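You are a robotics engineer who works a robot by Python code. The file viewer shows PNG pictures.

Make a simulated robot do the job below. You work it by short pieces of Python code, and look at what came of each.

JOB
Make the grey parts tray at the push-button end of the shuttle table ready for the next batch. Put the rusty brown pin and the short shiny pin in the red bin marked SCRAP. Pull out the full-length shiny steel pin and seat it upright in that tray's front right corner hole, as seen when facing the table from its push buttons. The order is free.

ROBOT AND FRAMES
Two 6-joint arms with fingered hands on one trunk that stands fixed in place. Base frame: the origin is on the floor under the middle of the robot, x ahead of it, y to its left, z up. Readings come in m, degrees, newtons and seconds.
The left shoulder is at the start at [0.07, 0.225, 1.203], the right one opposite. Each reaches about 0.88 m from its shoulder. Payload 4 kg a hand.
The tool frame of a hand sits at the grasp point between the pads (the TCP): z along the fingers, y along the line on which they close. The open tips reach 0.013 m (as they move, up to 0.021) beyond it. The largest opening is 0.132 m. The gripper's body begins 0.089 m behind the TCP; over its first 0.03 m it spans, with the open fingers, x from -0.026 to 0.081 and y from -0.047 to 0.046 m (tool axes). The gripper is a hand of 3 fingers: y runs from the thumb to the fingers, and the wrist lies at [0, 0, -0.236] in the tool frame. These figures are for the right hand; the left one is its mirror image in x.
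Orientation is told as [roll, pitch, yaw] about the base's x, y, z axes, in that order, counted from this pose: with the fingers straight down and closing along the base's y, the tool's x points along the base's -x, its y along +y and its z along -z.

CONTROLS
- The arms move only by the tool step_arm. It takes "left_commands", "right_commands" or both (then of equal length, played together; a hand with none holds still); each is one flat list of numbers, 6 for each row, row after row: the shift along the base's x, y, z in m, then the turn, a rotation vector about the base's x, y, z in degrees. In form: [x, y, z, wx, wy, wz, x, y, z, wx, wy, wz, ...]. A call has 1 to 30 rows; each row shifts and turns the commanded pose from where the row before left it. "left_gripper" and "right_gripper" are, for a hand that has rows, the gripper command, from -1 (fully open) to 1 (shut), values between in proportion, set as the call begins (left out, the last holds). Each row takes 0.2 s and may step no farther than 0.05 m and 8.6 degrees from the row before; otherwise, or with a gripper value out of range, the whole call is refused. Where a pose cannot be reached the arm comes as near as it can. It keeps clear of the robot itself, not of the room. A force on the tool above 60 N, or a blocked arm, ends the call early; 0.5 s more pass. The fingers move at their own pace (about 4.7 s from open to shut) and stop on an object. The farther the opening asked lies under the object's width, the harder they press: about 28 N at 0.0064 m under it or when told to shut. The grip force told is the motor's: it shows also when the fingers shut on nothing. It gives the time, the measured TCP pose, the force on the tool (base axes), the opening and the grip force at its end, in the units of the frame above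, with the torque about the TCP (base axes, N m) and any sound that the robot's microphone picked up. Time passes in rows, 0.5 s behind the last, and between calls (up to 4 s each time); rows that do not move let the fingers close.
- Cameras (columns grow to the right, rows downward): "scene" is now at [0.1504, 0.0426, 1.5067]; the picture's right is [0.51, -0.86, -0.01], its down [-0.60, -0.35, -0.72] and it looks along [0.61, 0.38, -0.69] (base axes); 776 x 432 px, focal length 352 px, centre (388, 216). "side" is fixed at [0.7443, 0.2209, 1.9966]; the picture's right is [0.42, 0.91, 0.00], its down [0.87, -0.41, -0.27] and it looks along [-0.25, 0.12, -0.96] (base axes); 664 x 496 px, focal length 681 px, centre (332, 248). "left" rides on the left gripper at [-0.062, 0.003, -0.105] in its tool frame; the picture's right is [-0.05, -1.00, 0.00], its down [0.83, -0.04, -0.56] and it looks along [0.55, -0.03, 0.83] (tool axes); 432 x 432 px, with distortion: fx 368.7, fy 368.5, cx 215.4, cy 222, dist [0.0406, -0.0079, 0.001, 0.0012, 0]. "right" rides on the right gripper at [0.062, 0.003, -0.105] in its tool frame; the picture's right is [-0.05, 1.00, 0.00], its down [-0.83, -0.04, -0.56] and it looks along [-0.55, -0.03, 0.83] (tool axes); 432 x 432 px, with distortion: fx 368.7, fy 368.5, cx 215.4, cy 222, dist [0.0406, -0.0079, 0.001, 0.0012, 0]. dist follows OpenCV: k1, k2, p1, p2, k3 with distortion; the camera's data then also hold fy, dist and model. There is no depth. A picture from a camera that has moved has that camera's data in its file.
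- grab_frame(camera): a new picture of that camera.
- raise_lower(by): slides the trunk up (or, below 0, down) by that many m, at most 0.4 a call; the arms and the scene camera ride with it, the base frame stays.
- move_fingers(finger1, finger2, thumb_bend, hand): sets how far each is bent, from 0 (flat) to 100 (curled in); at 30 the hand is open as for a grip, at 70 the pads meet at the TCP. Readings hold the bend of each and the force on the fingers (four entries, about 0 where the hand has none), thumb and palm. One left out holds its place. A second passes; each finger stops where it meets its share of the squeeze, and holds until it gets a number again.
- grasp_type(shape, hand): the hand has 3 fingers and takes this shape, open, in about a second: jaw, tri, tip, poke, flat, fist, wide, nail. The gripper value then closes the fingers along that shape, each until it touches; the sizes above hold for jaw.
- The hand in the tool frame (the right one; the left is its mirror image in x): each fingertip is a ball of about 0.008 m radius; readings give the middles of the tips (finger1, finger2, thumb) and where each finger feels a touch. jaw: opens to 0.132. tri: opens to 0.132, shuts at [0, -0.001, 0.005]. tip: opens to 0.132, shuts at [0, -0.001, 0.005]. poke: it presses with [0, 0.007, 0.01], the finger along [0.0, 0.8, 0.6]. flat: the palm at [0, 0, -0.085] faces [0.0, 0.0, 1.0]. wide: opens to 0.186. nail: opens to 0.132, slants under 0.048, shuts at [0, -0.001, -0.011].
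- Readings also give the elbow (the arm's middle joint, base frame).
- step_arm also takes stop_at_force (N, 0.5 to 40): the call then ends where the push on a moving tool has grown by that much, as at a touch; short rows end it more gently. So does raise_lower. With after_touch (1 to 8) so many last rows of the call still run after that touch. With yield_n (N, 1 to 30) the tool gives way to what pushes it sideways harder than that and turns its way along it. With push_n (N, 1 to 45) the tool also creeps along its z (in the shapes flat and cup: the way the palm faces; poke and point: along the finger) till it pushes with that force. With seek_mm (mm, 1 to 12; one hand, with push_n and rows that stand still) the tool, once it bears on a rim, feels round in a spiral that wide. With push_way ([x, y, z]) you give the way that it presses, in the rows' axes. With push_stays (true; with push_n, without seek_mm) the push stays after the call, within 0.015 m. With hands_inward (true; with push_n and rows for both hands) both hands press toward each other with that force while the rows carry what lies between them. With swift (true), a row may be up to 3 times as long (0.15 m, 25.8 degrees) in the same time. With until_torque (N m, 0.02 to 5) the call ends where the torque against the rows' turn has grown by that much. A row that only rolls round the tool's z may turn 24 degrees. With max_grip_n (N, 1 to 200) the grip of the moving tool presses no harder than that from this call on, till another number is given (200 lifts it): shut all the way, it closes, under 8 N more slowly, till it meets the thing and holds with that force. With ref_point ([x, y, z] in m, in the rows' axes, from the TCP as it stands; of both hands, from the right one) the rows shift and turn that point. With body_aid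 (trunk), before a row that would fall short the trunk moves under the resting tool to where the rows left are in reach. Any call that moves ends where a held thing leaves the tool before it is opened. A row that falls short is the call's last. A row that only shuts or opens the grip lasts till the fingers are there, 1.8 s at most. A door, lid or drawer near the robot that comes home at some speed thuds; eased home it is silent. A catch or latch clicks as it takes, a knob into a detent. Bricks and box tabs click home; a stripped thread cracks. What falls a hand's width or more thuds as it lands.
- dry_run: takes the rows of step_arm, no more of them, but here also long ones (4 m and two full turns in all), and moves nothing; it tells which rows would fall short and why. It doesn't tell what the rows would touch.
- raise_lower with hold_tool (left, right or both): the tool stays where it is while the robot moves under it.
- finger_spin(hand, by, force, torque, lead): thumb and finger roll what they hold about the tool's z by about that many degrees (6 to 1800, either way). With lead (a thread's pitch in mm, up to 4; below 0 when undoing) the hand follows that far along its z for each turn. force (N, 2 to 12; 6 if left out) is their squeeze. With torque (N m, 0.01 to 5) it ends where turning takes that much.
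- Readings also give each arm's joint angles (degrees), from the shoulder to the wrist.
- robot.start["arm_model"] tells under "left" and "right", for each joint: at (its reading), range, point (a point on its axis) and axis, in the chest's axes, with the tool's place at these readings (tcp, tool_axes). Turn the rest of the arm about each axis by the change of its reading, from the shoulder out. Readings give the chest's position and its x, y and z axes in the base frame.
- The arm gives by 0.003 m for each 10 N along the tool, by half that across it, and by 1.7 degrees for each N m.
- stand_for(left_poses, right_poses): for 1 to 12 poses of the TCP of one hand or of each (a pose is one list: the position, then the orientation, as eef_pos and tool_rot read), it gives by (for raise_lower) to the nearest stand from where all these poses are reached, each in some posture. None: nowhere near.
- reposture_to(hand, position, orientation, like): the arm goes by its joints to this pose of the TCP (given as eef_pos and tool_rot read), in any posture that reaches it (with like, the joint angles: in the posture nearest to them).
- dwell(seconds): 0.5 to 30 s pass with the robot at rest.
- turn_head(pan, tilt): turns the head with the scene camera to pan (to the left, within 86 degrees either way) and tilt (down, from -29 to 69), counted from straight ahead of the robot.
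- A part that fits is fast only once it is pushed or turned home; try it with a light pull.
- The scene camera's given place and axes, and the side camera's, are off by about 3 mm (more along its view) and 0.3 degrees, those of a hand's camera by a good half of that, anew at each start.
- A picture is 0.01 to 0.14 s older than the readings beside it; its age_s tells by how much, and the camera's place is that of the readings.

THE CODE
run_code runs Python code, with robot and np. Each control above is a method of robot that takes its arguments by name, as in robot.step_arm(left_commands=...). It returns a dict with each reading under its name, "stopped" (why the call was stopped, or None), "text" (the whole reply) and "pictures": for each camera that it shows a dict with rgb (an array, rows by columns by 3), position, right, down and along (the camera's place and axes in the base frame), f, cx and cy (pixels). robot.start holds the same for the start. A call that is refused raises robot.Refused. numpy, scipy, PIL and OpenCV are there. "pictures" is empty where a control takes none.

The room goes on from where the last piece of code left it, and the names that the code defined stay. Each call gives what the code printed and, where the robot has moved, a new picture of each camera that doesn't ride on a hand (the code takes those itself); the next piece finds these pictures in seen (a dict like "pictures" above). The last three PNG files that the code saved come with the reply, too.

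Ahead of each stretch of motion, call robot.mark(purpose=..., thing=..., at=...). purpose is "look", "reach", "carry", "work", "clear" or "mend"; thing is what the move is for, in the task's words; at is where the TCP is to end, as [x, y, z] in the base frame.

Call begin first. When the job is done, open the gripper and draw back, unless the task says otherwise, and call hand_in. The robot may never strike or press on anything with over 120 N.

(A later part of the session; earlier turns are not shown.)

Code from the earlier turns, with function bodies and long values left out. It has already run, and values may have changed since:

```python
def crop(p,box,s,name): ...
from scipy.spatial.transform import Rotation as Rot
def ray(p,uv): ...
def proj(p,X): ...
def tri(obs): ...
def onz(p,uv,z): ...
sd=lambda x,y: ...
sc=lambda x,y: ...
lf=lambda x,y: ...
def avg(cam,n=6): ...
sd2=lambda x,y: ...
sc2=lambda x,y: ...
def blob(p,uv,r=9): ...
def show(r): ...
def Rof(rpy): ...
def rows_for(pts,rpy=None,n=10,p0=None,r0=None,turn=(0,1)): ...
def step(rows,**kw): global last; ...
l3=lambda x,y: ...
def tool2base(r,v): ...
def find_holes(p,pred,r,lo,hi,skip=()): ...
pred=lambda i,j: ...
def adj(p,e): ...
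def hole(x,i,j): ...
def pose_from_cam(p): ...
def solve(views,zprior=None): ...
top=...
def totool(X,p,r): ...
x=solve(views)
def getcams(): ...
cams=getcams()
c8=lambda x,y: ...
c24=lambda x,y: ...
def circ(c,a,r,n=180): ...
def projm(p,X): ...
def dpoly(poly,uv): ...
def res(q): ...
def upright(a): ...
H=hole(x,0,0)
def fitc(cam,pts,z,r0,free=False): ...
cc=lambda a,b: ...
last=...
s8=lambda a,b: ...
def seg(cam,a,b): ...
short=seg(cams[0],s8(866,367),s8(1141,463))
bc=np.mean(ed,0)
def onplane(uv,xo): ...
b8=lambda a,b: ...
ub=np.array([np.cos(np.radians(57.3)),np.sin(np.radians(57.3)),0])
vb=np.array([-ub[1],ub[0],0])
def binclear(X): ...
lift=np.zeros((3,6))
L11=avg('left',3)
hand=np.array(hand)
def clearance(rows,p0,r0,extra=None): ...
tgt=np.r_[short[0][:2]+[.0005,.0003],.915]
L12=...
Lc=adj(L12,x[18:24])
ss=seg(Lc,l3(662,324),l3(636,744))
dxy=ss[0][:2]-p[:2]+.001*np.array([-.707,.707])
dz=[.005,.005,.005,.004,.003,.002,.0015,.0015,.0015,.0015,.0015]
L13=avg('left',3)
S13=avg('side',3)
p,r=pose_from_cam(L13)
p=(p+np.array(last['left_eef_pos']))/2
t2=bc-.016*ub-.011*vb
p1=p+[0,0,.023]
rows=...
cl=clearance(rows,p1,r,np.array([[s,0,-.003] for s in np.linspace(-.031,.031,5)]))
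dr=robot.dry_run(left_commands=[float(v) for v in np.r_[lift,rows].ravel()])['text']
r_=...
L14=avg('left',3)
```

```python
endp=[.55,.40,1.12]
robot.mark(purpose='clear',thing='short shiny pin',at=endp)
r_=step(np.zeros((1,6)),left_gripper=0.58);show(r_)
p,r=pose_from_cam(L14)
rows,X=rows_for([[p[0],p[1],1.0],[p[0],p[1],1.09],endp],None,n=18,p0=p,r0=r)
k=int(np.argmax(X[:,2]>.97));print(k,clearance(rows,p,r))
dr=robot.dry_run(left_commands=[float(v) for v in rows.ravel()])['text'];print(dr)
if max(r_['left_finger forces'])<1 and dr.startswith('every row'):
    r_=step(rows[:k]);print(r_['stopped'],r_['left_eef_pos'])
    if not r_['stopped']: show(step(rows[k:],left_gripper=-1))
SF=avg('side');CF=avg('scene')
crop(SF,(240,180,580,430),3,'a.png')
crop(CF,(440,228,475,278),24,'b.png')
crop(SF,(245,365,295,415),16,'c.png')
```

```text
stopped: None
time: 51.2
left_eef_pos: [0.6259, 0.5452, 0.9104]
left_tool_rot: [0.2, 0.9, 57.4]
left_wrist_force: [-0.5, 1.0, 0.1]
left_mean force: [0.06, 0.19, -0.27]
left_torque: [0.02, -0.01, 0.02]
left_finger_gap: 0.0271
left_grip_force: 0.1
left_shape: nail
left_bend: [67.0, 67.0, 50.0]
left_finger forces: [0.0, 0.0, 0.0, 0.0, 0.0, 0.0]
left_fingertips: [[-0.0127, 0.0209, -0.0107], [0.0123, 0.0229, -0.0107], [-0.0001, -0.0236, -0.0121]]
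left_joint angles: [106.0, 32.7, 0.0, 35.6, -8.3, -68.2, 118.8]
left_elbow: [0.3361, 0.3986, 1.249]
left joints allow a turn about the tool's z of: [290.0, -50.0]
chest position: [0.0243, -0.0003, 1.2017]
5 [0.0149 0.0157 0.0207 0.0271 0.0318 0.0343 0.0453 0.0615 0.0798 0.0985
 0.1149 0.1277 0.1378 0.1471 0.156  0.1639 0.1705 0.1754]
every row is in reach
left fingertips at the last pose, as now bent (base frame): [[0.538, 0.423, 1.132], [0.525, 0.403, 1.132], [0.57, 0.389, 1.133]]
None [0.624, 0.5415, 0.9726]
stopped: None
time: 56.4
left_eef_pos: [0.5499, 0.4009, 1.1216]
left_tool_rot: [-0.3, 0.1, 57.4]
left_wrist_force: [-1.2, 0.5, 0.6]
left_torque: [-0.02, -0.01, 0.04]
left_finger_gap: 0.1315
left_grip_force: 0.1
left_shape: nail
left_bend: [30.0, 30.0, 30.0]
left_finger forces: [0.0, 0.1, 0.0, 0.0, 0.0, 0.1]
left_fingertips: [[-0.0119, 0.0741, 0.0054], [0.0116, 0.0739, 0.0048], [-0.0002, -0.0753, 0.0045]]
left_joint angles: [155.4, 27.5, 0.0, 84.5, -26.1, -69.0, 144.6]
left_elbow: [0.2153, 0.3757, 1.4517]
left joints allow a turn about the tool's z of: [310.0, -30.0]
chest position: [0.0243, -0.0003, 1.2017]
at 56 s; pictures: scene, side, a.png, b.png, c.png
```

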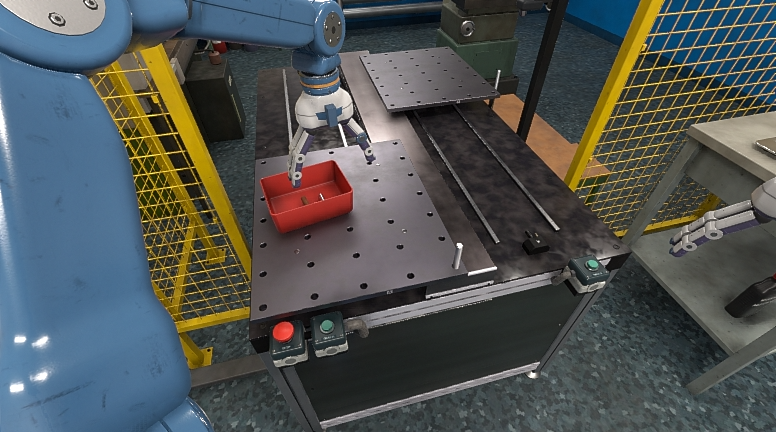

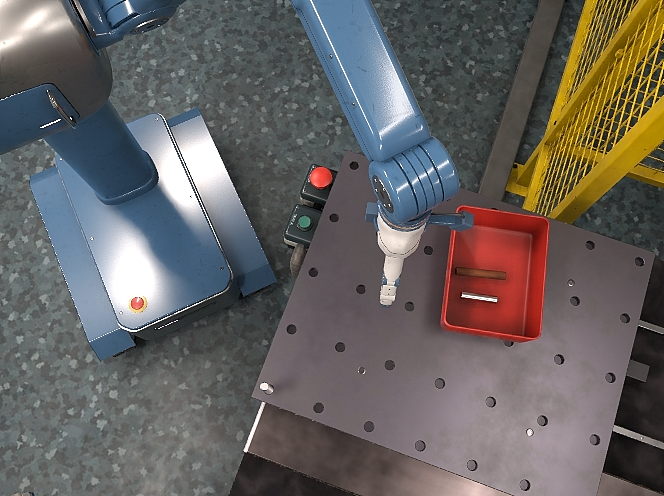

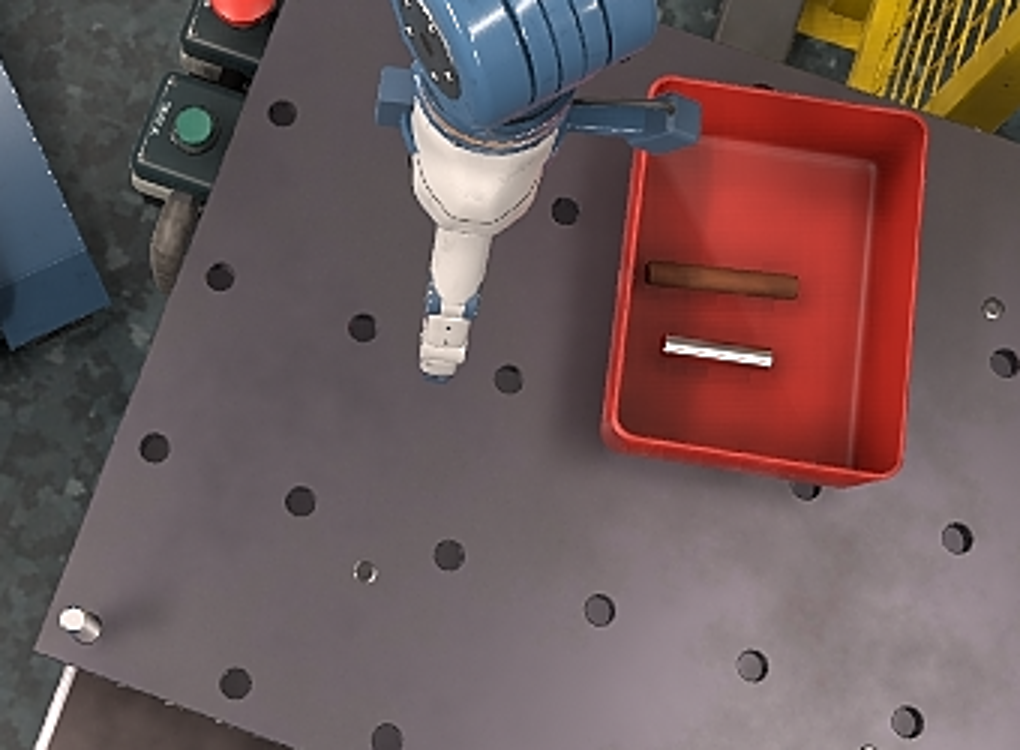

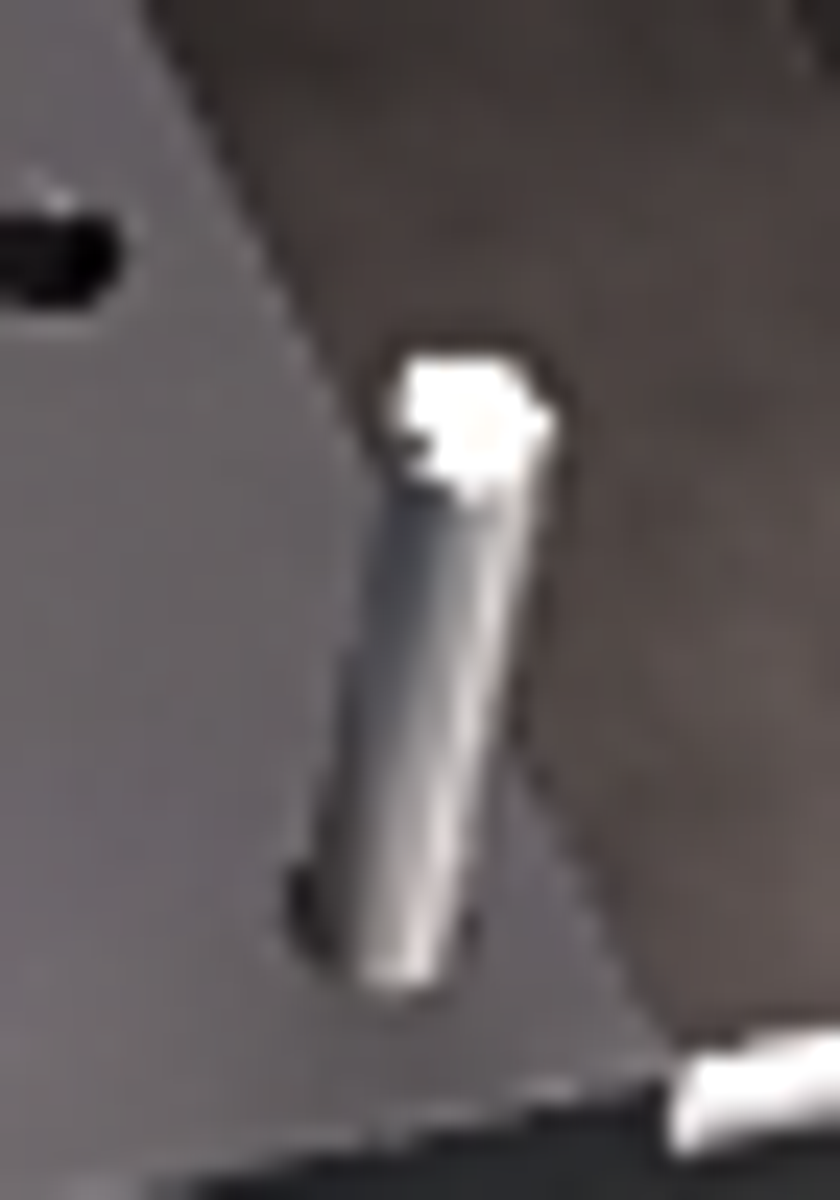

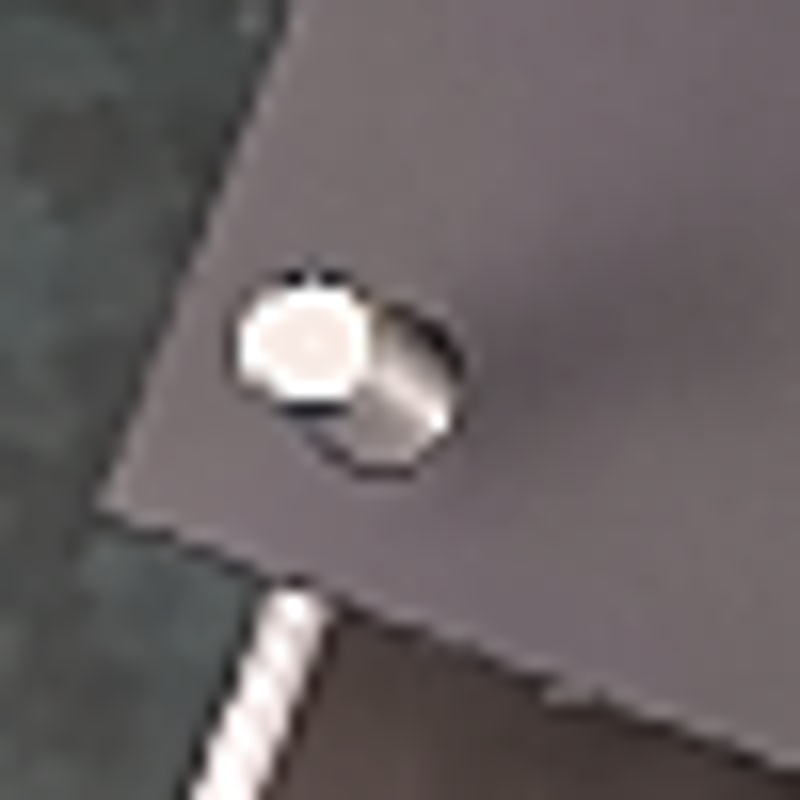

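```python
tp,e=tri([(adj(SF,x[6:12]),(245+310/16-.5,365+345/16-.5)),(adj(CF,x[12:18]),cc(470,418))])
print(tp,e,'hole',H,'old top z',top[2],'lean',np.degrees(np.arctan2(np.linalg.norm(tp[:2]-H[:2]),tp[2]-H[2])))
```

```text
[0.6312 0.1619 0.9603] [0.0005, 0.0005] hole [0.6308 0.1619 0.8908] old top z 0.9600518877288666 lean 0.29472011177489815
at 56 s; pictures: none, as the robot has not moved
```

Request:
hand_in()

```text
Handed in.
```

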